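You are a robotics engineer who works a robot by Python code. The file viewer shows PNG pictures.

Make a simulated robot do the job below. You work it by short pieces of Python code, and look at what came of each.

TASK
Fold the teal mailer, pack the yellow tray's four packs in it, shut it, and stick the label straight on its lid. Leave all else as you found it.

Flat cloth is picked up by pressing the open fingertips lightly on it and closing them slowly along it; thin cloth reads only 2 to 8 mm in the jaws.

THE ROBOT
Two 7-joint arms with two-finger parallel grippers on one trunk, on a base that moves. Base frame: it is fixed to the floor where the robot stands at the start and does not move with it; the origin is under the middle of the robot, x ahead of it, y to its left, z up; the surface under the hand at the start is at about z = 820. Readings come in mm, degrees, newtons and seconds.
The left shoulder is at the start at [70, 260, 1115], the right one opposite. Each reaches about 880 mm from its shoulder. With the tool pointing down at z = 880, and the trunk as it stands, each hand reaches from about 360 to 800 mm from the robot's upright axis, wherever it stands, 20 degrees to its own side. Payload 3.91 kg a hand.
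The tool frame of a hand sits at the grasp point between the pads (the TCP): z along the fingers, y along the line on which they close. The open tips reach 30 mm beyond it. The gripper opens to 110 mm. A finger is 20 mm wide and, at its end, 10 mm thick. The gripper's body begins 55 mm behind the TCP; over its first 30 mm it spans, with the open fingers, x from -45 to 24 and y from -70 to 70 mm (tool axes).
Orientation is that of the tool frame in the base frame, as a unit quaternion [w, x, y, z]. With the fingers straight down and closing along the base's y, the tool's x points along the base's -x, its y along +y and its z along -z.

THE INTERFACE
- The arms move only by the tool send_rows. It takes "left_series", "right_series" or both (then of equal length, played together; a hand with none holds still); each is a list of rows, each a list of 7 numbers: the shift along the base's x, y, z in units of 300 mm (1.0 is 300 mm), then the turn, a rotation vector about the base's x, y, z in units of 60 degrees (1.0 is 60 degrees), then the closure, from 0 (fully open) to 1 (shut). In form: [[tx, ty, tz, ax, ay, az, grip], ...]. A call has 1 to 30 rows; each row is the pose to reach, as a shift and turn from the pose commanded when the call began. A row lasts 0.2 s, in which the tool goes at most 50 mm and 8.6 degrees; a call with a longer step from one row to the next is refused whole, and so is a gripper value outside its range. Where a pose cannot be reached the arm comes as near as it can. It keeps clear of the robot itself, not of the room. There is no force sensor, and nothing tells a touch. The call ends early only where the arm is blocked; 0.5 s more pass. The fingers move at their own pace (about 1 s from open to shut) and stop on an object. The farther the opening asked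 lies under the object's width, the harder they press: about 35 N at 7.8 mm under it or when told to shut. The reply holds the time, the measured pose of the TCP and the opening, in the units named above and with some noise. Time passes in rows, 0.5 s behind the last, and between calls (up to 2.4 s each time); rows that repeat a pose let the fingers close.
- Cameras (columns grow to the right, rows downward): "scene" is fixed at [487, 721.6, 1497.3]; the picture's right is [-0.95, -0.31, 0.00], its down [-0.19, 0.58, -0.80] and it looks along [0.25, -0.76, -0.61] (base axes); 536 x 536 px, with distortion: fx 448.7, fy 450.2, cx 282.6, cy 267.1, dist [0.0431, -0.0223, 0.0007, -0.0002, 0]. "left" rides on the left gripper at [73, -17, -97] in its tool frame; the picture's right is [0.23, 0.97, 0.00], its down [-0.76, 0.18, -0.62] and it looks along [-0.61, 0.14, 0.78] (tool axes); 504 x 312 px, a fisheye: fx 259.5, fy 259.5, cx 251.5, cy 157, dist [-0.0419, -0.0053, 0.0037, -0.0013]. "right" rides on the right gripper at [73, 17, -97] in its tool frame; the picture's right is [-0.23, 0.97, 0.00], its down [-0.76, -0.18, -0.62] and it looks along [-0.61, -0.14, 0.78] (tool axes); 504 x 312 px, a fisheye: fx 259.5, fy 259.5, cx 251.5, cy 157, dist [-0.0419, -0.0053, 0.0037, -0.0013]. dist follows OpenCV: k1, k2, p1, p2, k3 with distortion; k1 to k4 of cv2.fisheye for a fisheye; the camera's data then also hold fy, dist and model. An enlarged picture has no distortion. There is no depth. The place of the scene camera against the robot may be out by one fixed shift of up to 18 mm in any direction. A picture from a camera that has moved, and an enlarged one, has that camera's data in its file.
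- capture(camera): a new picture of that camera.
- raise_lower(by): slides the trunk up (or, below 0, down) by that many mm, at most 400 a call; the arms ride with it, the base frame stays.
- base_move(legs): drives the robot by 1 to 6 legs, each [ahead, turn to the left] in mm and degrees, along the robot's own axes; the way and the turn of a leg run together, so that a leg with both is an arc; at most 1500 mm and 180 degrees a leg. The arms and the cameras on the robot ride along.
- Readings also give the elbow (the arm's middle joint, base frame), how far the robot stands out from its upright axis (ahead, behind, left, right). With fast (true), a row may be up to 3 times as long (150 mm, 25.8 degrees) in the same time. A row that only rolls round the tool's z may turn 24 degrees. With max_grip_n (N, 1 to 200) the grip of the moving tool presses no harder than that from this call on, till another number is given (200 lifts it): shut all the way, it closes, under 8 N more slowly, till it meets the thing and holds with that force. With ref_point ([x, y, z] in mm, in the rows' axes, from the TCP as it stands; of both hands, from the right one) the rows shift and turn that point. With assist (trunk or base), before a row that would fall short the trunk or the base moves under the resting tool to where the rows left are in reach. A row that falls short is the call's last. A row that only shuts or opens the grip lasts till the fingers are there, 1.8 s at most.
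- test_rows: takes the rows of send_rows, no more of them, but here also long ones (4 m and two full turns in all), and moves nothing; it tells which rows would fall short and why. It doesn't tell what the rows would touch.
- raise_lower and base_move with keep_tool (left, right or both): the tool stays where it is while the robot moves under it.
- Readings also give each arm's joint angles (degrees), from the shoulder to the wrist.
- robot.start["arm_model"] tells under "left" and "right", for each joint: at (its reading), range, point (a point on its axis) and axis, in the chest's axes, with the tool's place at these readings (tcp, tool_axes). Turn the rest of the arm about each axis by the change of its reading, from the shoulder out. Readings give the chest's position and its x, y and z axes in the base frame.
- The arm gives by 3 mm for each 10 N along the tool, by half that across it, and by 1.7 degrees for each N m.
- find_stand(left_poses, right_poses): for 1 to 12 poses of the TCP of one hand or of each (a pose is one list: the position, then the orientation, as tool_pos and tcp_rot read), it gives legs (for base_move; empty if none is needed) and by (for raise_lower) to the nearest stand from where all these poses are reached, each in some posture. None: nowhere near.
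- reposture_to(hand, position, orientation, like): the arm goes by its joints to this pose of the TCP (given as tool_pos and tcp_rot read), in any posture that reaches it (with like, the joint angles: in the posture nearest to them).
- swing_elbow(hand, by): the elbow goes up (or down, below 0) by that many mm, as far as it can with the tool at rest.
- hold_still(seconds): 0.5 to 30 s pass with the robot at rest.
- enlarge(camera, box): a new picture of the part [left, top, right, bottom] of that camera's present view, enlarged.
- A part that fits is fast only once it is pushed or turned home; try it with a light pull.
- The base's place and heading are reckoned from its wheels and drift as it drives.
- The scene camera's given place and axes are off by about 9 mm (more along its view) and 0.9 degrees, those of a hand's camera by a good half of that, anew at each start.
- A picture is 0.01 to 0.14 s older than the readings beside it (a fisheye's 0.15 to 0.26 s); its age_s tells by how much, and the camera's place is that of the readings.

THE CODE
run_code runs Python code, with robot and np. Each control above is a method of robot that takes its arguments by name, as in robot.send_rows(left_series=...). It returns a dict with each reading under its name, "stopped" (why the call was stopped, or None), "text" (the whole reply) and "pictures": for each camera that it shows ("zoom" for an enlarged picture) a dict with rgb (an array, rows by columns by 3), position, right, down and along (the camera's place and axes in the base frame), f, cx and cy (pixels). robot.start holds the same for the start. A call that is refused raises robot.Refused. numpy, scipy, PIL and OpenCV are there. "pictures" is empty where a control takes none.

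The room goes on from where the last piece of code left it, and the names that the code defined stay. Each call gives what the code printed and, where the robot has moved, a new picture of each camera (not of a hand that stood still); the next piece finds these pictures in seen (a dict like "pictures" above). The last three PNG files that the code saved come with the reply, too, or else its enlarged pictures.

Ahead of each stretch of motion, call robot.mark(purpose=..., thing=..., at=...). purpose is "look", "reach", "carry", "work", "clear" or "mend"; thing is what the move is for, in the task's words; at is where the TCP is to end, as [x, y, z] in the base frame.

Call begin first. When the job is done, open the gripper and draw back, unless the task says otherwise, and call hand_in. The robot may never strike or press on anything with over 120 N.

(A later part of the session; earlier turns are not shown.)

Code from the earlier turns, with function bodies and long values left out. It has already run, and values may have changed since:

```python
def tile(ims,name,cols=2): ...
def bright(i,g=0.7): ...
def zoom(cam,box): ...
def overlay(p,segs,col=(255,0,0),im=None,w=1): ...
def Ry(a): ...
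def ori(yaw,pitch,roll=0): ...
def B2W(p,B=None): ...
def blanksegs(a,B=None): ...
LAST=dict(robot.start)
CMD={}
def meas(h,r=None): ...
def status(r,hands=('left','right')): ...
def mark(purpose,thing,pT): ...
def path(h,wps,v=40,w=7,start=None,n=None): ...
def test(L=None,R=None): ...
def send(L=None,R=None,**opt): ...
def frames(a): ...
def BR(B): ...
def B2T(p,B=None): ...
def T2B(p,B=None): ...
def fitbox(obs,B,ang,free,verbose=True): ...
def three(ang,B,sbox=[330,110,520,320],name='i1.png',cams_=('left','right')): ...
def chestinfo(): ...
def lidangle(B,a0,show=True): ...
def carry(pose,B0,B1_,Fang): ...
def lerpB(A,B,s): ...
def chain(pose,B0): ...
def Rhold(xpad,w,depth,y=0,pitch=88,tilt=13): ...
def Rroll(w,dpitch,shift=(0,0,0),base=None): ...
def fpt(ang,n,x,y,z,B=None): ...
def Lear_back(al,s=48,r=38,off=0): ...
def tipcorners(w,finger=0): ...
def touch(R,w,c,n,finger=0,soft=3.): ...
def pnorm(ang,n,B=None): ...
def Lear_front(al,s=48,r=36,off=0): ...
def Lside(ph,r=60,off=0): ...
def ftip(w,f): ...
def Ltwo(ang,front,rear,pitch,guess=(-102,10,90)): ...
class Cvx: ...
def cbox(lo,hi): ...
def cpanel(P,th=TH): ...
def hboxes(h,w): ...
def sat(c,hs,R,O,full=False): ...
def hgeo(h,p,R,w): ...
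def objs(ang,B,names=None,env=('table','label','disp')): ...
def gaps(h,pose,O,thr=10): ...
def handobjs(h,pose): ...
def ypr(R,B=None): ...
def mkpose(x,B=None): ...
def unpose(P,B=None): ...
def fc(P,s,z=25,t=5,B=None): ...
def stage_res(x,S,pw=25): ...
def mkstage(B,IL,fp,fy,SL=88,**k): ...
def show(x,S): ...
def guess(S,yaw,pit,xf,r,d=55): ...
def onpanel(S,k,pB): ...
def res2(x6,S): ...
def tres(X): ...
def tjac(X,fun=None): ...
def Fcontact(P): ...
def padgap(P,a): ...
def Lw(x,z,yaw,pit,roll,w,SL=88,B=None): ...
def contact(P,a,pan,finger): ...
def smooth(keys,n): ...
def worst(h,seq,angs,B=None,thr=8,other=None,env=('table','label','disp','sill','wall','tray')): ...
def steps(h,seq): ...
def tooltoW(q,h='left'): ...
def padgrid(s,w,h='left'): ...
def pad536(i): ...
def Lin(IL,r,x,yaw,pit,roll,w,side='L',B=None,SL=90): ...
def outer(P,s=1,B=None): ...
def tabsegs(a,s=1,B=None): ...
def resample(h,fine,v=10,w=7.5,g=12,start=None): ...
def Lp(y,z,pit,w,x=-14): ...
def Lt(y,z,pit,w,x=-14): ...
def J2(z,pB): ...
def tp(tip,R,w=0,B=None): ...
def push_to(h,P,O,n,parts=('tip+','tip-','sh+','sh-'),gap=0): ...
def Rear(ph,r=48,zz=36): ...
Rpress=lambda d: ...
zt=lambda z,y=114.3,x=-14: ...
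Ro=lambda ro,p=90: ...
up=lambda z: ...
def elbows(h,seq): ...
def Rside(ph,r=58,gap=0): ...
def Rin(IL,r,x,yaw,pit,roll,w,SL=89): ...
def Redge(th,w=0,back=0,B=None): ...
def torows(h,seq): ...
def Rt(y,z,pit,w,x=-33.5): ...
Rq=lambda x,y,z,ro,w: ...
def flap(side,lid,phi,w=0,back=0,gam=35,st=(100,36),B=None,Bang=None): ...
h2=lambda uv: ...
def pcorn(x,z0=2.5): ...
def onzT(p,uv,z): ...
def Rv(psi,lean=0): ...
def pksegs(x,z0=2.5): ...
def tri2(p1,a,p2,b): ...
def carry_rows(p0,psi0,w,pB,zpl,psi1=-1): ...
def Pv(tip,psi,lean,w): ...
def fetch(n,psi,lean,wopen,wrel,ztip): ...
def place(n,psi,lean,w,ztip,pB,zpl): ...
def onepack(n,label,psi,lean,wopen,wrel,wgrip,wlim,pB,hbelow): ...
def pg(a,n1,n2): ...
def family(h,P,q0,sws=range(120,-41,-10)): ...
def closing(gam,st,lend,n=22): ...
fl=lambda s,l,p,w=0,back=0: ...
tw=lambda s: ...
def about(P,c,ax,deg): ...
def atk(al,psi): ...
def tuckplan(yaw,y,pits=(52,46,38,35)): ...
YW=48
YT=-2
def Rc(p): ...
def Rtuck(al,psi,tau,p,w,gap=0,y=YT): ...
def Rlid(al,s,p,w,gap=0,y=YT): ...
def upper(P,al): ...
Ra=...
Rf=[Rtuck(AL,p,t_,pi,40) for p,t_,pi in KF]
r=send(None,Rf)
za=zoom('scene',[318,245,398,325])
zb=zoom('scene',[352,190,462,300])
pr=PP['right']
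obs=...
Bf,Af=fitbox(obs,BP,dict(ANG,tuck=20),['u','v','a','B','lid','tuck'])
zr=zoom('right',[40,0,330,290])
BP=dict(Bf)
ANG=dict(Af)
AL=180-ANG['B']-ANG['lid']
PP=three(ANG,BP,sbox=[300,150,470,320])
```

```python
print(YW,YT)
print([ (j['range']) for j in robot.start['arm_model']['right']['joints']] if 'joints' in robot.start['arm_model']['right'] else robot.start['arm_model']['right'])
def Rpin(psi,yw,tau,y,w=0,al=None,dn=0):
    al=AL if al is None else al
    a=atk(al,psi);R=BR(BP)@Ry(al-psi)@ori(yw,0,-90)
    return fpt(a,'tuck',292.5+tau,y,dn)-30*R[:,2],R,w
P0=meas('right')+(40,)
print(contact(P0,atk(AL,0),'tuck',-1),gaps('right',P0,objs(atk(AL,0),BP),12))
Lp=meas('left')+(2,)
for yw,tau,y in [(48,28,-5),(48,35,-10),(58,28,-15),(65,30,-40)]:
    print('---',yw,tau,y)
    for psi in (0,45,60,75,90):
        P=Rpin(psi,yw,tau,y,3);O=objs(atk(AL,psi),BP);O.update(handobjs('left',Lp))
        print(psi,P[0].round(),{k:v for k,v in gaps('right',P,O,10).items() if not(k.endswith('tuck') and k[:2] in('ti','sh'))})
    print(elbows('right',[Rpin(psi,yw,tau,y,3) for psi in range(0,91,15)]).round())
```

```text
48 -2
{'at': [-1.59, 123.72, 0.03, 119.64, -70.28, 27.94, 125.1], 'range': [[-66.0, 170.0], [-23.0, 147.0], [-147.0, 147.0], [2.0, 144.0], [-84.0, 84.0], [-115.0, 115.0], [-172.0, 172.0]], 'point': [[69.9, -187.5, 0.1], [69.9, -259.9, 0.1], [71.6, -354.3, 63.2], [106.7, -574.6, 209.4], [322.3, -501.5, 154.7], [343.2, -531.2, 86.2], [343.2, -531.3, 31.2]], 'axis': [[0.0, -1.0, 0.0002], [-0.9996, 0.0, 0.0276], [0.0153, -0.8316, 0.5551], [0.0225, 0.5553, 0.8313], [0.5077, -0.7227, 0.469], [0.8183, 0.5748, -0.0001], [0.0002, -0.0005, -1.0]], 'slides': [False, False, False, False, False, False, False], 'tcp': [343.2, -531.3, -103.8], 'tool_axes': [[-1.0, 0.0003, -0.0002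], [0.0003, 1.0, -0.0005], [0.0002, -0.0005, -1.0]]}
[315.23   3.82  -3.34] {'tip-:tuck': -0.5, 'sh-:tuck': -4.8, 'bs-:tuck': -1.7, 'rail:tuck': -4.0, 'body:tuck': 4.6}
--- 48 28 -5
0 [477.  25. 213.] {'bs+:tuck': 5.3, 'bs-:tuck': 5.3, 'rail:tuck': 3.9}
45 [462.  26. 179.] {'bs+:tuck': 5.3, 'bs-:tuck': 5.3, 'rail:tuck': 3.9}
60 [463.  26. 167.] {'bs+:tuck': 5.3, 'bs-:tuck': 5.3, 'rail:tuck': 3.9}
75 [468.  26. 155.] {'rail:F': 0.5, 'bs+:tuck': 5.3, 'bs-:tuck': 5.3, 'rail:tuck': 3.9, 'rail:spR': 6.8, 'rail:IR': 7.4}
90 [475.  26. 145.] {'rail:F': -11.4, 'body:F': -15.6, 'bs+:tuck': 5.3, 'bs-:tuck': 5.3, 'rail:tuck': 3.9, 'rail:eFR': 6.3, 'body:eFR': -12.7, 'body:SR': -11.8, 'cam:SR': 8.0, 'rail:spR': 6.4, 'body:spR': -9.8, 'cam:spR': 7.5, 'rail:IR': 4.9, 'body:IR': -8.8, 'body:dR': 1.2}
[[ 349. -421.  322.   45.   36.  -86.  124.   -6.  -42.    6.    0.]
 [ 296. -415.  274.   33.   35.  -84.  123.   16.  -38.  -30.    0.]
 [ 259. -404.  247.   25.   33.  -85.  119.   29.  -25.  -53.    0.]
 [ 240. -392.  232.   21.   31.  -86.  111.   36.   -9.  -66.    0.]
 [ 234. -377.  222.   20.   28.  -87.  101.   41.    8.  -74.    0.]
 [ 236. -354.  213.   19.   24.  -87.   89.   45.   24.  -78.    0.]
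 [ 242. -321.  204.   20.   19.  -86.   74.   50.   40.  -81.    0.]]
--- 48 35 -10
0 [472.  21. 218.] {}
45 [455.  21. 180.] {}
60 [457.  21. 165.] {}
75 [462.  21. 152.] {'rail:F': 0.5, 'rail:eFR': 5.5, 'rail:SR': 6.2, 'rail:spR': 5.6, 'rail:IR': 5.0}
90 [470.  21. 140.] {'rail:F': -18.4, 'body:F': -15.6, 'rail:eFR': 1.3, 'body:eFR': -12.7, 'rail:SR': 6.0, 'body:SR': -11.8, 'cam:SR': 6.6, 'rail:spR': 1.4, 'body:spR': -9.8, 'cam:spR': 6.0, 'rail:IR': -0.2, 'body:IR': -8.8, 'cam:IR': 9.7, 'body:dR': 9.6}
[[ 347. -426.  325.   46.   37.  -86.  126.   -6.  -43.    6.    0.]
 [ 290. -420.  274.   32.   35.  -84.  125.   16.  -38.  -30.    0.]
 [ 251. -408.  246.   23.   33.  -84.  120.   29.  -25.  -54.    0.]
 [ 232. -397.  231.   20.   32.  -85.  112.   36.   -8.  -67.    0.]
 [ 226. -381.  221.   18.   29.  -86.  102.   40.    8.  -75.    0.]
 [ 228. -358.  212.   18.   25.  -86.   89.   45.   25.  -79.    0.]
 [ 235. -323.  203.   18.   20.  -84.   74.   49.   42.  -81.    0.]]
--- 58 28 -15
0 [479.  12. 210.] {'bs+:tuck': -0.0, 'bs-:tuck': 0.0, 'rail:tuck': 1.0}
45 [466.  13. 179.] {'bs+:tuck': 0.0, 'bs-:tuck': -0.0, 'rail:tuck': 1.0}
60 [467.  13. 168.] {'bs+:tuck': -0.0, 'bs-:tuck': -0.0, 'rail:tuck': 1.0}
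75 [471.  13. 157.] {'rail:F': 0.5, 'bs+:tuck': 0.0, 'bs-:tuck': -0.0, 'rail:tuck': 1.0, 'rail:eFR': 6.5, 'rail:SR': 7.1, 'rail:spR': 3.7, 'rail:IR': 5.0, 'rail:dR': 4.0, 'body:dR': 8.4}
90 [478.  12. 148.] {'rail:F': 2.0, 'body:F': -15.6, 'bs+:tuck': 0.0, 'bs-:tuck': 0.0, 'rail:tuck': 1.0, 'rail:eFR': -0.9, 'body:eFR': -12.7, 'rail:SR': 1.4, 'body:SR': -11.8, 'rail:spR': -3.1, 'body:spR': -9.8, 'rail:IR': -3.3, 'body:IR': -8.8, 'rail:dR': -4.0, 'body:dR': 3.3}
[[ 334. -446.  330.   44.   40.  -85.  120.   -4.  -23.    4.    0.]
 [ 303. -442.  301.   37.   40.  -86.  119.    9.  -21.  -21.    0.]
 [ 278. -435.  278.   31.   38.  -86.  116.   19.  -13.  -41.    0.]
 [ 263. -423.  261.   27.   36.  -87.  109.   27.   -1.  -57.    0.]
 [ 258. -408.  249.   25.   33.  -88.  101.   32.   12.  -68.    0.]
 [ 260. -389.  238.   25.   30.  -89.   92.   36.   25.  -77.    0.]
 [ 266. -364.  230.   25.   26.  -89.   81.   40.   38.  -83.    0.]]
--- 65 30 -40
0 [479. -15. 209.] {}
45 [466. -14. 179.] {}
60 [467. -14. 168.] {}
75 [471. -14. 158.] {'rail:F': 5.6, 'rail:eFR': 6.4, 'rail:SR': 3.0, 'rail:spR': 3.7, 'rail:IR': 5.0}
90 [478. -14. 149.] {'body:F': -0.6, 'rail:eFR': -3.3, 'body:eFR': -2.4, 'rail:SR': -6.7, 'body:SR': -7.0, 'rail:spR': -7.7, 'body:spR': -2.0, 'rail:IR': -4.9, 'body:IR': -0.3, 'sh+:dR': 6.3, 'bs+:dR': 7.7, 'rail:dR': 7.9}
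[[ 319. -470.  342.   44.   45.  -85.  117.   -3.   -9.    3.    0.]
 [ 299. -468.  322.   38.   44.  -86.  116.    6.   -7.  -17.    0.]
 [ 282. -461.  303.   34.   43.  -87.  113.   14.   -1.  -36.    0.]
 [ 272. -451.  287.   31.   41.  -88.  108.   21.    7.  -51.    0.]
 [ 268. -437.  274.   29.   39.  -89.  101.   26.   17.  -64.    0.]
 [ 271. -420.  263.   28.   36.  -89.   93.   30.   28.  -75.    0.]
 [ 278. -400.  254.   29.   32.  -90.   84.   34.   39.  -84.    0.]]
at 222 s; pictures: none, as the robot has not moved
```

```python
P1=Rpin(0,48,30,-5,0)
seq1=path('right',[P1],v=9,w=4,n=3)
seq1=[(p,R,w) for (p,R,_),w in zip(seq1,(26,12,3))]+[P1]
seq2=[Rpin(ps,48,30,-5,0) for ps in smooth([(0,0),(1,4),(5,32),(10,65),(11,68)],11)[:,0]]
steps('right',seq1+seq2);print(test(R=seq1+seq2))
O=objs(atk(AL,68),BP);O.update(handobjs('left',Lp));print(gaps('right',Rpin(68,48,30,-5,3),O,14))
mark('mend','tuck of the teal mailer',P1[0]);r=send(R=seq1)
if 0.5<LAST['right_width']<6:
    mark('work','tuck of the teal mailer',seq2[-1][0]);r=send(R=seq2)
    PP=three(atk(AL,68),BP,sbox=[300,150,470,320])
```

```text
max step 8.0 7.7
every row is in reach
{'rail:F': 12.2, 'tip+:tuck': -0.0, 'sh+:tuck': -0.0, 'bs+:tuck': 7.3, 'tip-:tuck': -0.0, 'sh-:tuck': -0.0, 'bs-:tuck': 7.3, 'rail:tuck': 5.8}
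t 222.8 stopped None chest [ 46.2  34.5 549.5] -0.6
 r tcp [477.6  26.4 213.7] w 2.5 el [ 344. -418.  319.] q [45, 34, -85, 124, -6, -43, 5] dev [ 2.   0.9 -0.9] [ 0.  -0.4 -0.4]
t 225.4 stopped None chest [ 46.   34.6 549. ] -0.6
 r tcp [466.   27.7 163.9] w 2.1 el [ 232. -363.  215.] q [19, 26, -87, 95, 42, 16, -77] dev [2.3 1.8 4. ] [ 0.3  0.4 -0.3]
at 225 s; pictures: scene, right, left, i1.png
```

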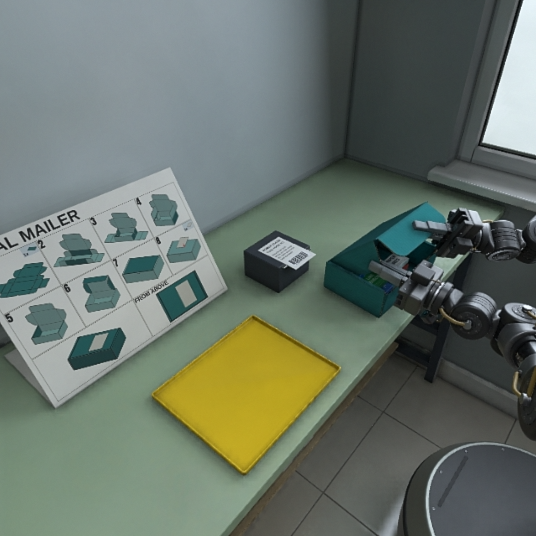

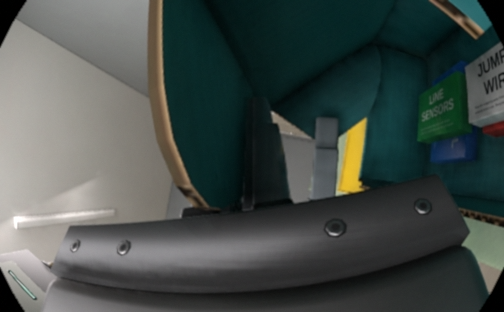

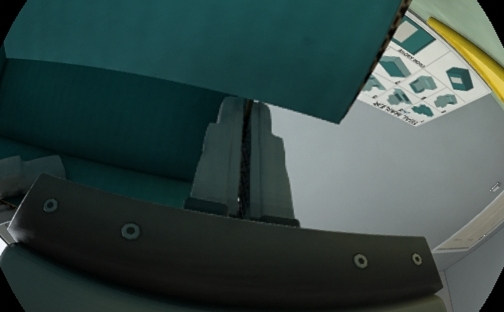

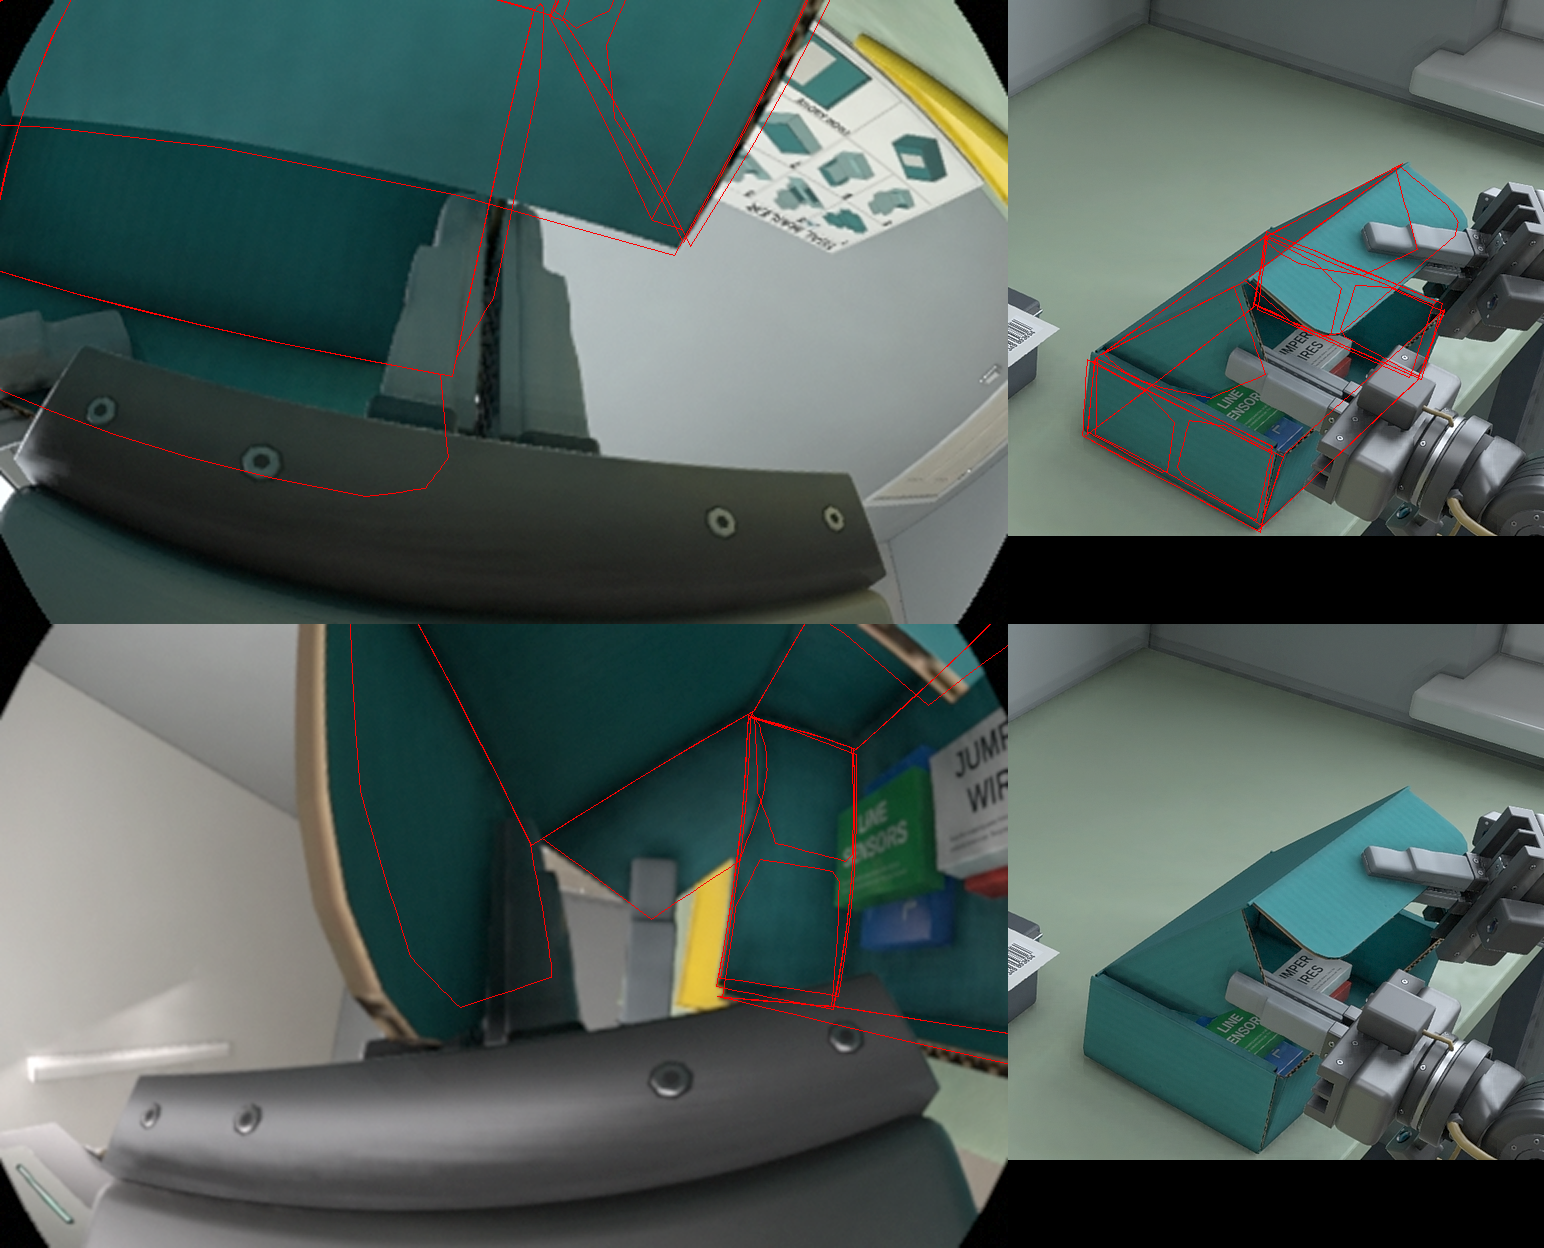

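```python
def back(P,d,w=None,up=0): return P[0]-d*P[1][:,2]-up*P[1][:,1],P[1],P[2] if w is None else w
def Rp(psi,p,w,d,up=0):
    P=Rpin(psi,48,30,-5,w);tip=P[0]+30*P[1][:,2];R=Rc(p);return back((tip-30*R[:,2],R,w),d,w,up)
W=[Rpin(56,48,30,-5,0),Rpin(44,48,30,-5,4),Rp(34,13,24,6),Rp(32,20,38,40),Rp(32,28,40,70,14),Rp(32,35,40,66,42),Rtuck(AL,32,37,38,40,gap=15)]
seq=path('right',W,v=17,w=6.5)
steps('right',seq);print(len(seq),test(R=seq))
for i,P in enumerate(seq):
    print(i,P[0].round(),round(P[2]),[ {k:v for k,v in gaps('right',P,objs(atk(AL,ps),BP,names=['tuck','F','lid','dR']),5).items()} for ps in (22,32,42)] if i>3 else '')
print(elbows('right',seq).round()[::2])
```

```text
max step 23.9 6.7
16 every row is in reach
0 [462.  26. 165.] 0 
1 [461.  26. 170.] 0 
2 [460.  26. 176.] 1 
3 [460.  26. 181.] 5 
4 [459.  24. 187.] 18 [{'tip-:tuck': -6.6, 'sh-:tuck': -8.8}, {'tip-:tuck': 3.0, 'sh-:tuck': 2.3}, {'tip+:tuck': 2.2, 'sh+:tuck': 1.2}]
5 [454.  18. 193.] 28 [{'tip-:tuck': 2.2, 'sh-:tuck': 1.6}, {}, {'tip+:tuck': 1.9, 'sh+:tuck': 1.2}]
6 [442.   5. 198.] 36 [{}, {}, {'tip+:tuck': 3.5, 'sh+:tuck': 3.5}]
7 [434.  -7. 205.] 39 [{}, {}, {'tip+:tuck': 1.2}]
8 [429. -20. 218.] 40 [{}, {'tip+:tuck': 4.2}, {'tip+:tuck': 0.9}]
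9 [427. -25. 232.] 40 [{}, {}, {}]
10 [437. -24. 247.] 40 [{}, {}, {}]
11 [450. -23. 257.] 40 [{}, {}, {}]
12 [458. -18. 257.] 40 [{}, {}, {}]
13 [466.  -5. 255.] 40 [{}, {}, {}]
14 [472.  13. 251.] 40 [{}, {}, {}]
15 [477.  35. 243.] 40 [{}, {}, {}]
[[ 231. -375.  219.   19.   28.  -86.  100.   41.   10.  -75.    0.]
 [ 234. -389.  227.   20.   30.  -85.  109.   37.   -4.  -69.    0.]
 [ 243. -402.  238.   22.   32.  -84.  117.   32.  -18.  -60.    0.]
 [ 240. -425.  251.   22.   36.  -84.  124.   30.  -26.  -54.    0.]
 [ 243. -455.  275.   24.   42.  -84.  132.   26.  -33.  -45.    0.]
 [ 281. -467.  307.   34.   44.  -85.  136.   17.  -42.  -28.    0.]
 [ 319. -464.  335.   43.   44.  -87.  135.    8.  -44.  -12.    0.]
 [ 345. -435.  330.   46.   38.  -88.  131.    4.  -46.   -7.    0.]]
at 225 s; pictures: scene
```

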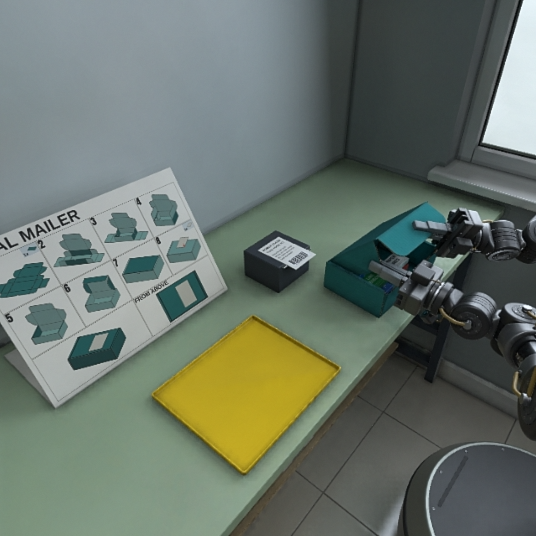

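```python
def Rpol(psi,r,p,w,y):
    R=Rc(p);tipc=fpt(atk(AL,psi),'tuck',292.5+r,y,0);return tipc-R@[0,w/2+5,30],R,w
W=[Rpin(56,48,30,-5,0),Rpin(44,48,30,-5,4),Rp(34,13,24,6),Rpol(50,66,20,38,-14),Rpol(42,85,26,40,-14),Rpol(22,82,33,40,-10),Rtuck(AL,32,37,38,40,gap=15)]
seq=path('right',W,v=17,w=6.5)
steps('right',seq);print(len(seq),test(R=seq))
for i,P in enumerate(seq):
    print(i,P[0].round(),round(P[2]),[ {k:v for k,v in gaps('right',P,objs(atk(AL,ps),BP,names=['tuck','F','lid','dR']),8).items()} for ps in (22,32,42)] if i>3 else '')
print(elbows('right',seq).round()[::2])
worst('right',seq,atk(AL,32),other=[Lp],thr=15)
```

```text
max step 20.3 6.6
13 every row is in reach
0 [462.  26. 165.] 0 
1 [461.  26. 171.] 0 
2 [460.  26. 176.] 2 
3 [460.  26. 182.] 5 
4 [458.  23. 187.] 18 [{'tip-:tuck': -6.2, 'sh-:tuck': -8.4}, {'tip-:tuck': 3.4, 'sh-:tuck': 2.7}, {'tip+:tuck': 2.4, 'sh+:tuck': 1.4}]
5 [452.  20. 194.] 30 [{'tip-:tuck': 3.3, 'sh-:tuck': 3.1}, {}, {'tip+:tuck': 1.3, 'sh+:tuck': 1.1}]
6 [435.  18. 202.] 38 [{}, {}, {'tip+:tuck': 2.7, 'sh+:tuck': 4.5}]
7 [420.  18. 212.] 40 [{}, {}, {}]
8 [421.  19. 228.] 40 [{}, {}, {}]
9 [430.  21. 243.] 40 [{}, {}, {}]
10 [441.  25. 244.] 40 [{'tip+:tuck': 2.6}, {'tip+:tuck': 7.4}, {}]
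11 [457.  29. 244.] 40 [{'tip+:tuck': 1.1, 'sh+:tuck': 5.6}, {}, {}]
12 [477.  35. 243.] 40 [{'sh+:tuck': 5.9}, {}, {}]
[[ 231. -375.  219.   19.   28.  -86.  100.   41.   10.  -75.    0.]
 [ 234. -389.  227.   20.   30.  -85.  109.   37.   -4.  -69.    0.]
 [ 243. -402.  238.   22.   32.  -84.  117.   32.  -18.  -59.    0.]
 [ 241. -414.  244.   22.   34.  -84.  125.   30.  -29.  -55.    0.]
 [ 258. -418.  254.   25.   35.  -84.  133.   26.  -42.  -45.    0.]
 [ 310. -420.  287.   36.   35.  -86.  133.   15.  -48.  -25.    0.]
 [ 353. -413.  320.   46.   34.  -88.  128.    5.  -47.   -8.    0.]]
right 13 rows {'tip+:tuck': (5.3, 3), 'tip-:tuck': (-8.5, 3), 'sh-:tuck': (-10.6, 3), 'rail:tuck': (6.8, 3), 'sh+:tuck': (8.0, 3), 'bs-:tuck': (8.3, 3), 'bs+:tuck': (13.2, 4)}
at 225 s; pictures: scene
```

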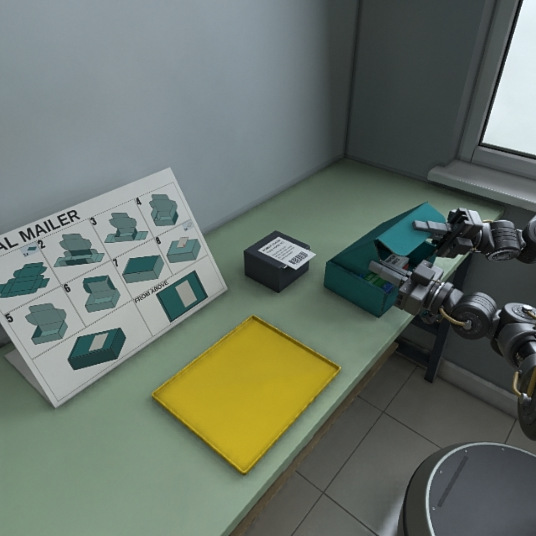

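```python
W=[Rpin(56,48,30,-5,0),Rpin(44,48,30,-5,4),Rp(34,13,24,6),Rpol(50,66,20,38,-14),Rpol(40,86,26,40,-14),Rpol(14,78,33,40,-10),Rtuck(AL,32,37,38,40,gap=17)]
seq=path('right',W,v=17,w=6.5)
steps('right',seq);print(len(seq),test(R=seq))
print([min(list(gaps('right',P,objs(atk(AL,22),BP,names=['tuck']),30).values())+[30]) for P in seq[7:]])
mark('mend','tuck of the teal mailer',seq[-1][0]);r=send(R=seq)
PP=three(atk(AL,32),BP,sbox=[300,150,470,320])
```

```text
max step 20.4 6.7
13 every row is in reach
[14.4, 12.4, 10.7, 4.6, 7.2, 7.8]
t 228.6 stopped None chest [ 45.7  34.4 549.3] -0.6
 r tcp [477.1  38.  244.9] w 39.8 el [ 358. -412.  324.] q [47, 33, -89, 127, 3, -47, -5] dev [-0.2  3.1 -0.4] [-0.2  0.4  0.4]
at 229 s; pictures: scene, right, left, i1.png
```

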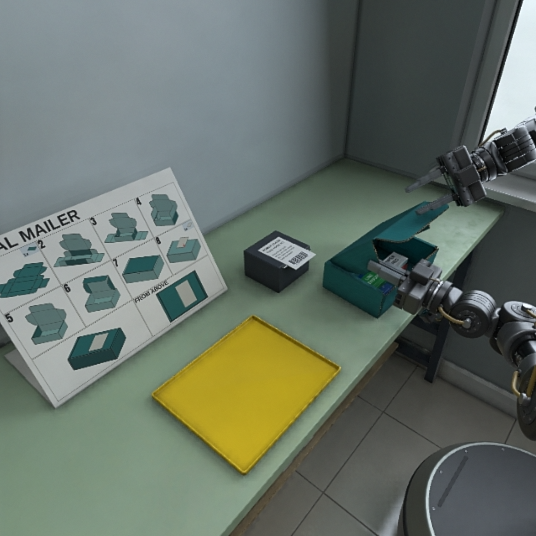

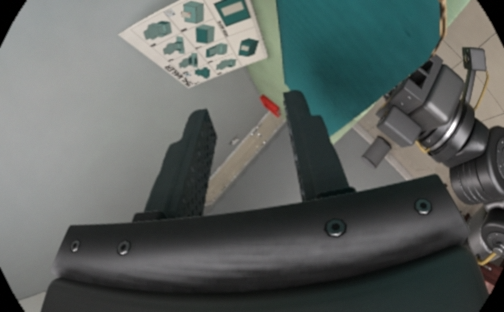

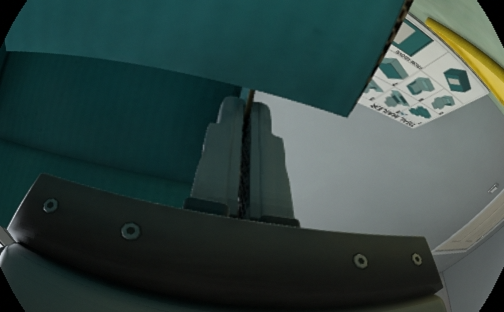

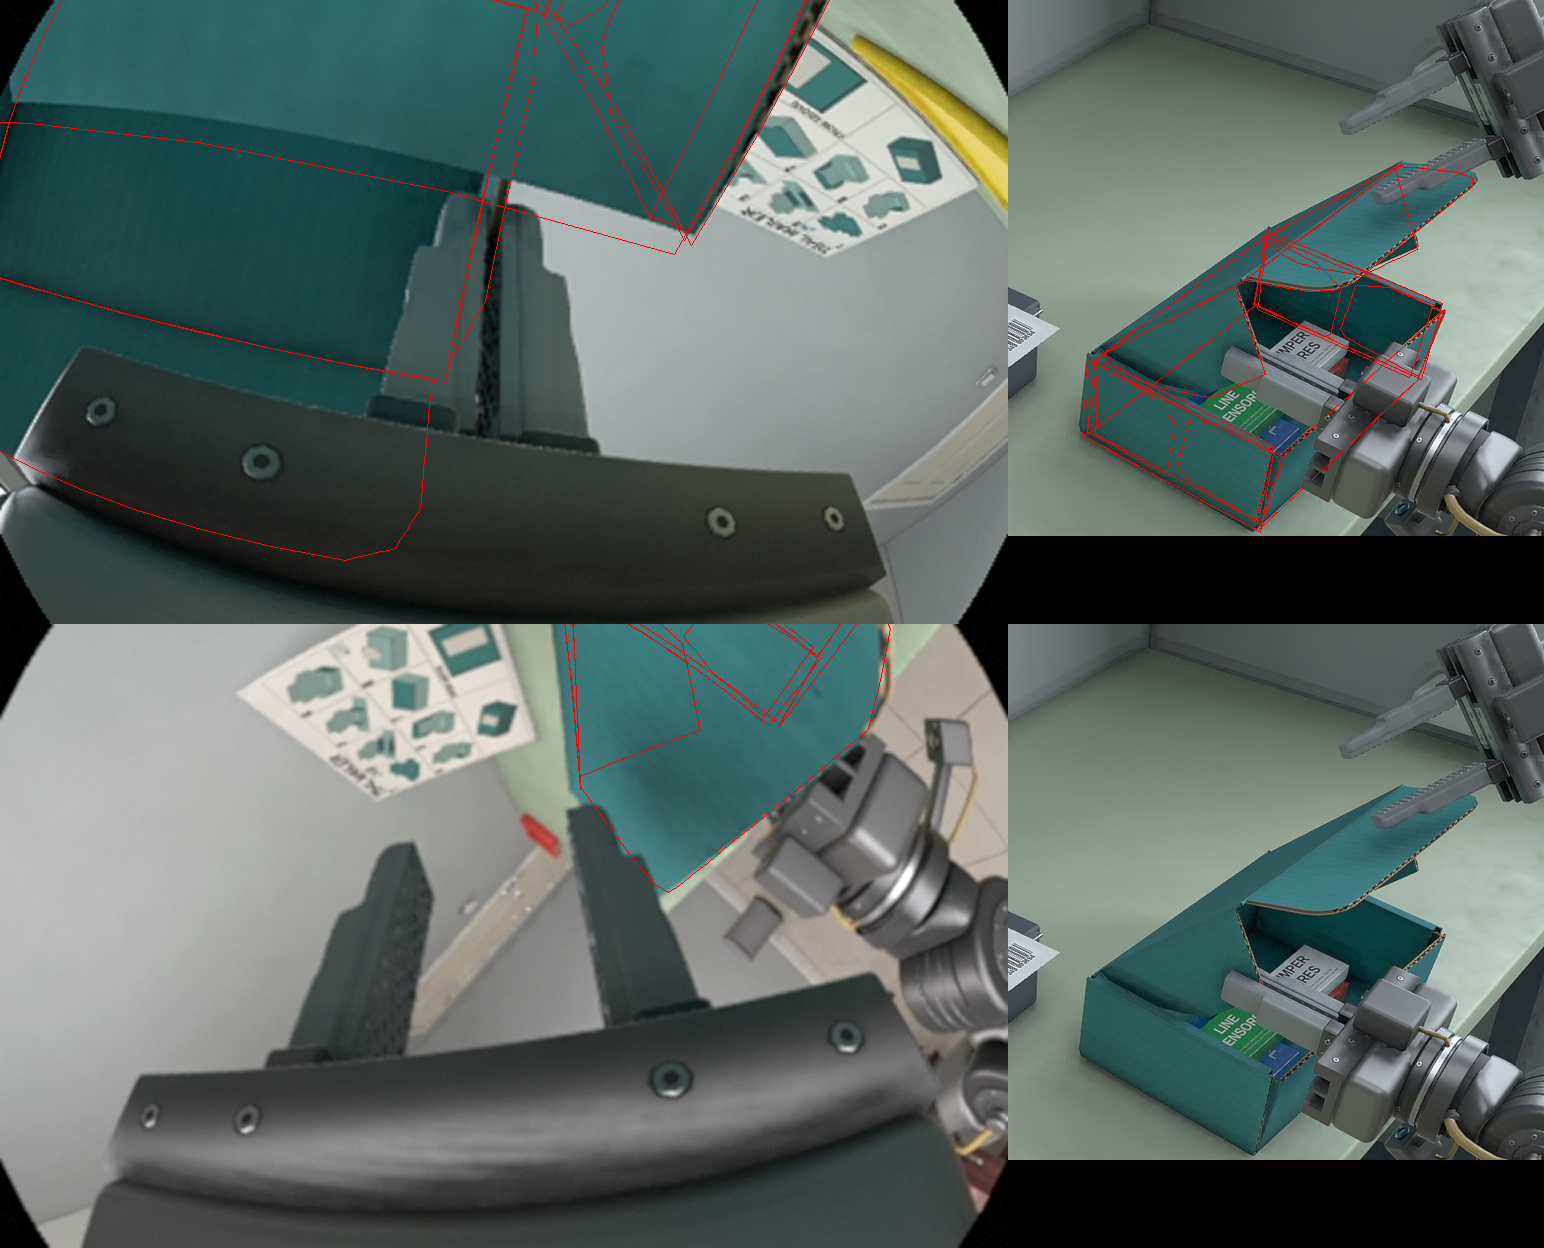

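```python
ANG['tuck']=32
def Lpress(x,y,dz,yaw=-15,pitch=25,w=0):
    R=BR(BP)@ori(yaw,pitch,0);tip=B2T([x,y,74],BP);P=(tip-30*R[:,2],R,w)
    C=np.r_[tipcorners(w,1),tipcorners(w,-1)]@R.T+P[0]
    return P[0]+[0,0,74-C[:,2].min()+dz],R,w
for x,y,yaw,pitch in [(-45,123,-15,25),(-35,123,-20,28),(-35,122,-25,30)]:
    LP=Lpress(x,y,0,yaw,pitch);print('L',LP[0].round(),[gaps('left',LP,objs(atk(al,ps),BP),6) for al,ps in((46,50),(26,102),(0,90))]);print(elbows('left',[LP]).round())
LP=Lpress(-35,123,0,-20,28)
for y in (20,45):
    print('y',y)
    K=[(46,32,36,38,40),(46,50,36,38,40),(42,75,36,38,40),(38,96,35,38,40),(32,101,35,38,40),(26,101,34,38,40),(20,100,33,38,40),(15,98,32,40,40)]
    S=[Rtuck(*k,y=y) for k in K]+[Rlid(*k,y=y) for k in [(14,132,52,44),(13,132,64,52),(6,132,66,56),(-1,132,68,58)]]
    A=[atk(k[0],k[1]) for k in K]+[atk(14,97),atk(13,97),atk(6,94),atk(-1,90)]
    for i,(P,a) in enumerate(zip(S,A)):
        O=objs(a,BP);O.update(handobjs('left',Lp if i<2 else LP));print(i,P[0].round(),gaps('right',P,O,10))
    print(test(R=resample('right',S,v=20)[0]));print(elbows('right',S).round()[[1,3,7,11]])
```

```text
L [472. 183.  95.] [{'tip-:eFL': 2.5, 'tip+:SL': 3.5, 'tip-:SL': 0.4, 'tip+:spL': 4.7, 'tip-:spL': -1.2, 'tip-:IL': 0.3}, {'tip-:eFL': 2.5, 'tip+:SL': 3.5, 'tip-:SL': 0.4, 'tip+:spL': 4.7, 'tip-:spL': -1.2, 'tip-:IL': 0.3}, {'tip-:eFL': 2.5, 'tip+:SL': 3.5, 'tip-:SL': 0.4, 'tip+:spL': 4.7, 'tip-:spL': -1.2, 'tip-:IL': 0.3}]
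[[143. 474. 216.   2.  33. -66. 114.  44. -33.  16.   0.]]
L [483. 185.  96.] [{'tip-:eFL': 2.2, 'tip+:SL': 4.0, 'tip-:SL': 0.4, 'tip+:spL': 5.1, 'tip-:spL': -1.2, 'tip-:IL': 0.8}, {'tip-:eFL': 2.2, 'tip+:SL': 4.0, 'tip-:SL': 0.4, 'tip+:spL': 5.1, 'tip-:spL': -1.2, 'tip-:IL': 0.8}, {'tip-:eFL': 2.2, 'tip+:SL': 4.0, 'tip-:SL': 0.4, 'tip+:spL': 5.1, 'tip-:spL': -1.2, 'tip-:IL': 0.8}]
[[167. 498. 233.   7.  37. -66. 115.  34. -36.  24.   0.]]
L [485. 186.  97.] [{'tip-:eFL': 2.2, 'tip+:SL': 3.5, 'tip-:SL': 0.4, 'tip+:spL': 4.5, 'tip-:spL': -1.2, 'tip-:IL': 0.6}, {'tip-:eFL': 2.2, 'tip+:SL': 3.5, 'tip-:SL': 0.4, 'tip+:spL': 4.5, 'tip-:spL': -1.2, 'tip-:IL': 0.6, 'tip-:dL': 5.8}, {'tip-:eFL': 2.2, 'tip+:SL': 3.5, 'tip-:SL': 0.4, 'tip+:spL': 4.5, 'tip-:spL': -1.2, 'tip-:IL': 0.6}]
[[185. 518. 250.  11.  40. -68. 115.  26. -37.  30.   0.]]
y 20
0 [474.  57. 228.] {'tip+:tuck': -0.4, 'sh+:tuck': 0.1}
1 [472.  58. 217.] {'tip+:tuck': -0.6, 'sh+:tuck': 4.8}
2 [468.  58. 191.] {'tip+:tuck': -0.6}
3 [470.  58. 169.] {'tip-:lid': 7.0, 'tip+:tuck': -0.5, 'tip-:tuck': 8.4}
4 [466.  58. 152.] {'tip-:lid': 5.2, 'sh-:lid': 6.7, 'tip+:tuck': -0.5, 'tip-:tuck': 7.2, 'sh-:tuck': 9.1}
5 [462.  58. 138.] {'tip-:lid': 4.8, 'sh-:lid': 7.9, 'tip+:tuck': -0.5, 'tip-:tuck': 8.4, 'sh-:tuck': 9.3}
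6 [459.  58. 123.] {'tip-:lid': 4.2, 'sh-:lid': 8.7, 'tip+:tuck': -0.4, 'tip-:tuck': 9.9, 'sh-:tuck': 9.9}
7 [458.  58. 112.] {'tip+:F': -0.3, 'tip-:lid': 2.9, 'sh-:lid': 9.1, 'tip+:tuck': -0.4}
8 [451.  58. 114.] {'tip+:F': 8.0, 'tip-:lid': -0.1, 'sh-:lid': 8.9, 'tip-:tuck': 9.4, 'sh-:tuck': 9.9}
9 [449.  58. 117.] {'tip-:lid': -0.3}
10 [444.  59. 101.] {'tip-:lid': -0.4}
11 [442.  59.  86.] {'cam:F': 9.6, 'tip-:lid': -0.5}
every row is in reach
[[ 344. -390.  294.   42.   30.  -89.  123.   10.  -45.  -14.    0.]
 [ 323. -385.  274.   37.   30.  -90.  117.   15.  -38.  -19.    0.]
 [ 302. -377.  255.   33.   28.  -92.  109.   17.  -31.  -21.    0.]
 [ 342. -376.  284.   41.   28.  -90.  106.  -13.  -29.   21.    0.]]
y 45
0 [475.  82. 228.] {'tip+:tuck': -0.4, 'sh+:tuck': 0.1, 'cam:tuck': -2.0}
1 [473.  83. 217.] {'tip+:tuck': -0.6, 'sh+:tuck': 4.8, 'cam:tuck': 1.2}
2 [469.  83. 191.] {'tip+:tuck': -0.6, 'cam:tuck': 5.1}
3 [471.  83. 169.] {'tip-:lid': 7.0, 'cam:lid': 8.0, 'tip+:tuck': -0.5, 'tip-:tuck': 8.4, 'cam:tuck': 4.9}
4 [467.  83. 152.] {'tip-:lid': 5.2, 'sh-:lid': 6.7, 'cam:lid': 8.8, 'tip+:tuck': -0.5, 'tip-:tuck': 7.2, 'sh-:tuck': 9.1, 'cam:tuck': 1.6, 'cam:dR': 9.6}
5 [463.  83. 138.] {'tip-:lid': 4.8, 'sh-:lid': 7.9, 'cam:lid': 7.5, 'tip+:tuck': -0.5, 'tip-:tuck': 8.4, 'sh-:tuck': 9.3, 'cam:tuck': -0.1, 'cam:dR': 7.2}
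6 [460.  83. 123.] {'cam:F': 9.4, 'tip-:lid': 4.2, 'sh-:lid': 8.7, 'cam:lid': 5.9, 'tip+:tuck': -0.4, 'tip-:tuck': 9.9, 'sh-:tuck': 9.9, 'cam:tuck': -1.6, 'cam:dR': 5.3}
7 [459.  83. 112.] {'tip+:F': -0.3, 'cam:F': 4.1, 'tip-:lid': 2.9, 'sh-:lid': 9.1, 'cam:lid': 4.1, 'tip+:tuck': -0.4, 'cam:tuck': -3.1, 'cam:dR': 4.0}
8 [452.  83. 114.] {'tip+:F': 8.0, 'tip-:lid': -0.1, 'sh-:lid': 8.9, 'cam:lid': 8.3, 'tip-:tuck': 9.4, 'sh-:tuck': 9.9, 'cam:tuck': 3.3}
9 [450.  83. 117.] {'tip-:lid': -0.3, 'cam:tuck': 8.1}
10 [445.  84. 101.] {'tip-:lid': -0.4}
11 [443.  84.  86.] {'cam:F': 4.4, 'tip-:lid': -0.5, 'cam:eFR': 8.3}
every row is in reach
[[ 351. -365.  286.   42.   26.  -89.  121.   10.  -47.  -15.    0.]
 [ 330. -361.  267.   37.   26.  -91.  114.   15.  -40.  -20.    0.]
 [ 309. -354.  249.   33.   24.  -93.  107.   18.  -33.  -21.    0.]
 [ 345. -353.  275.   40.   24.  -88.  104.  -14.  -31.   21.    0.]]
at 229 s; pictures: scene
```

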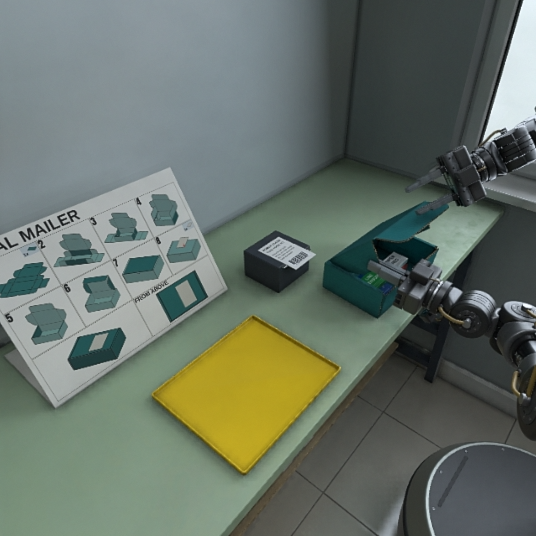

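```python
z=zoom('scene',[360,245,430,315])
segs=[B2W(np.array([[-66,-100,h],[-66,100,h]],float),BP) for h in (15,31)]
im=overlay(z,segs,col=(255,255,0),im=bright(z['rgb']))
im=overlay(z,[B2W(np.array([[-50,-100,h],[-50,100,h]],float),BP) for h in (15,31)],col=(255,0,255),im=im)
tile([im,bright(z['rgb'])],'i1.png')
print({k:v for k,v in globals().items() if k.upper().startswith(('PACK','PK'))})
```

```text
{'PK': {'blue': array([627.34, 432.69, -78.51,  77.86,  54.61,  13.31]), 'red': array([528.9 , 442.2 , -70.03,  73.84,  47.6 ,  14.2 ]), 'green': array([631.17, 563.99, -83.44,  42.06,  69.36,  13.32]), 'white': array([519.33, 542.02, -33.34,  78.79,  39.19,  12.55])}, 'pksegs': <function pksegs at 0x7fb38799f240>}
at 229 s; pictures: i1.png
```

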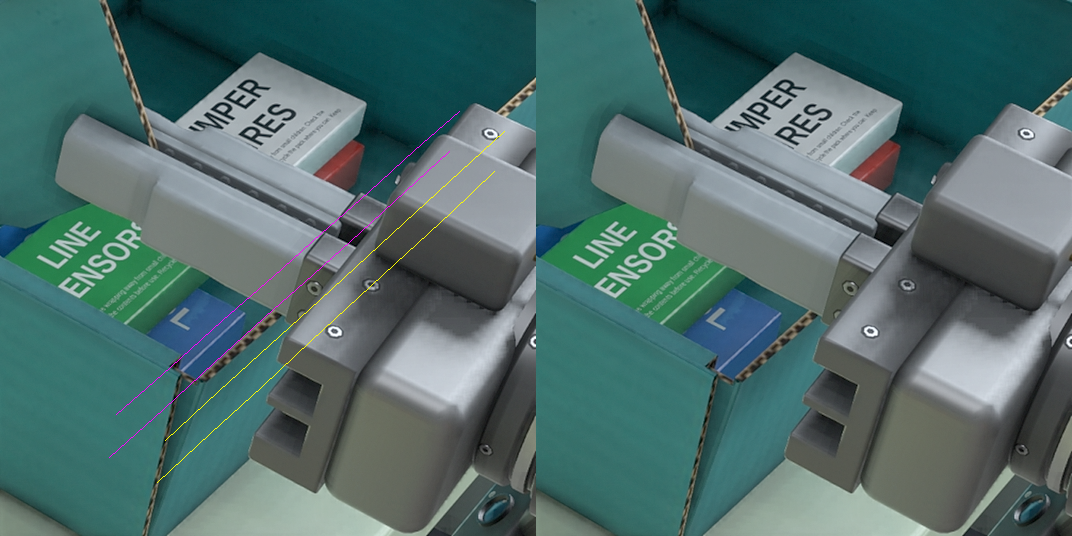

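```python
YT=22
RT_=lambda al,ps,tau=36,p=38,w=40,gap=0:Rtuck(al,ps,tau,p,w,gap=gap,y=YT)
seq=path('right',[RT_(AL,32,gap=6),RT_(AL,38),RT_(AL,45),RT_(AL,52)],v=8)
steps('right',seq);worst('right',seq,atk(AL,52),other=[Lp],thr=12);print(len(seq))
mark('work','tuck of the teal mailer',seq[-1][0]);r=send(R=seq)
PP=three(atk(AL,52),BP,sbox=[300,150,470,320])
print(contact(meas('right')+(LAST['right_width'],),atk(AL,52),'tuck',1))
```

```text
max step 10.6 0.0
right 6 rows {'tip+:tuck': (-0.6, 5), 'sh+:tuck': (5.3, 5)}
6
t 230.1 stopped None chest [ 47.3  34.2 548.5] -0.6
 r tcp [472.4  61.1 218.2] w 39.2 el [ 348. -384.  300.] q [43, 29, -90, 123, 9, -46, -12] dev [-0.1  1.5  1.9] [-0.1  0.3  0.4]
[328.48  23.41  -4.16]
at 230 s; pictures: scene, right, i1.png
```

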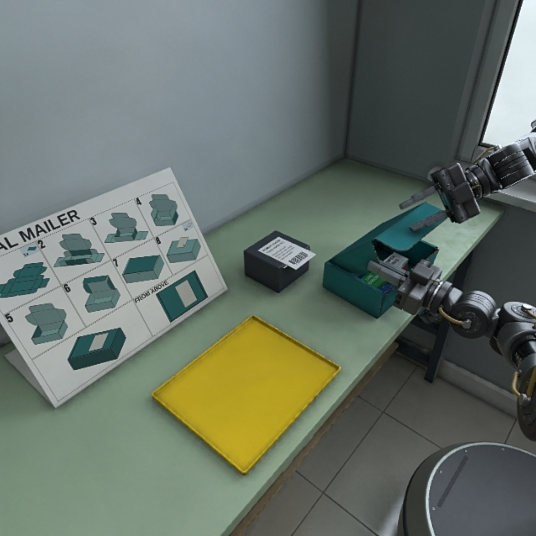

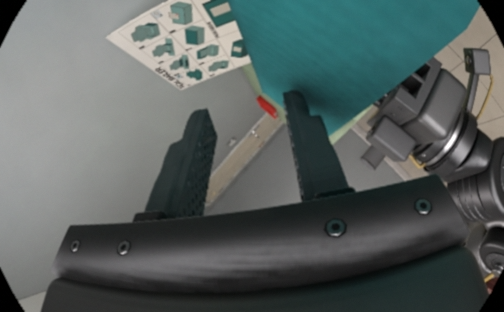

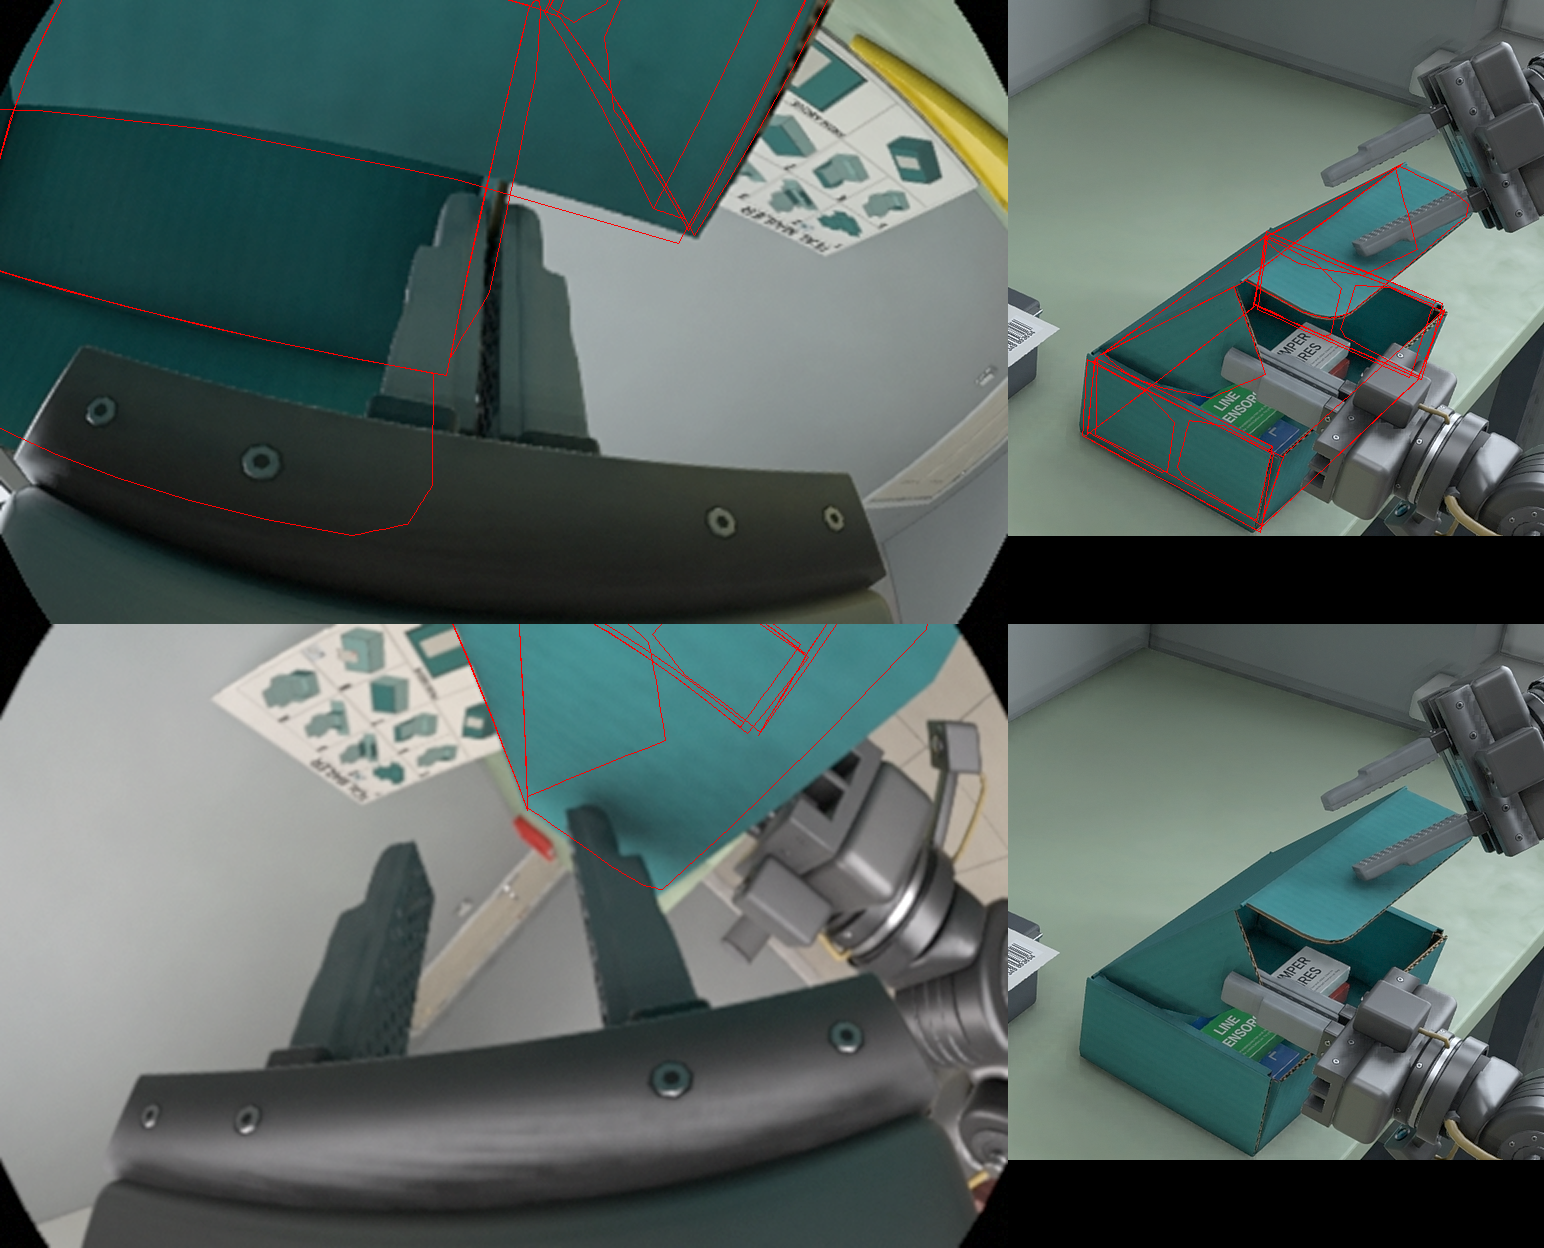

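```python
Lc=(CMD['left'][0],CMD['left'][1],0);Lm=meas('left')+(0,)
print(Lc[0],Lm[0],fc(Lm,1,30,0))
LP0=Lpress(-36,124,0,-22,26)
Lb=back(Lm,44,18)
def Lmid(tip,yaw,pitch,w): R=BR(BP)@ori(yaw,pitch,0);return B2T(tip,BP)-30*R[:,2],R,w
W=[(Lm[0],Lm[1],10),back(Lm,8,18),Lb,Lmid([-64,124,108],-8,6,6),Lmid([-46,128,96],-18,20,0),Lpress(-36,124,2,-22,26)]
seqL=path('left',W,v=15,w=6.5)
A=dict(atk(45,52),dL=89)
Rn=meas('right')+(40,)
for i,P in enumerate(seqL):
    O=objs(A,BP);O.update(handobjs('right',Rn));print(i,fc(P,0,30,0).round(),round(P[2]),gaps('left',P,O,9))
print(test(L=seqL));print(elbows('left',seqL).round()[::3])
```

```text
[487.06 148.88 114.7 ] [488.79 151.98 115.16] [-23.54 102.24 118.17]
0 [-32. 102. 117.] 18 {'tip+:dL': -0.9, 'sh+:dL': 0.2}
1 [-50. 100. 115.] 18 {'tip+:dL': -0.9}
2 [-65.  98. 114.] 18 {}
3 [-67. 101. 113.] 17 {}
4 [-66. 112. 111.] 12 {}
5 [-64. 123. 109.] 7 {}
6 [-61. 126. 106.] 4 {}
7 [-53. 128. 101.] 1 {'tip-:dL': 8.0}
8 [-45. 128.  95.] 0 {'tip-:dL': 8.2}
9 [-36. 124.  84.] 0 {'tip-:eFL': 4.3, 'tip+:SL': 5.3, 'tip-:SL': 2.4, 'tip+:spL': 6.5, 'tip-:spL': 0.9, 'tip-:IL': 2.4, 'tip-:dL': 4.0}
every row is in reach
[[113. 332. 171.  -3.  10. -63.  90.  68.   8.  16.   0.]
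 [ 88. 344. 173.  -6.  12. -65.  93.  69.  10.  14.   0.]
 [113. 456. 205.  -3.  30. -68. 110.  55. -12.  11.   0.]
 [173. 508. 240.   8.  39. -69. 115.  34. -33.  25.   0.]]
at 230 s; pictures: scene
```

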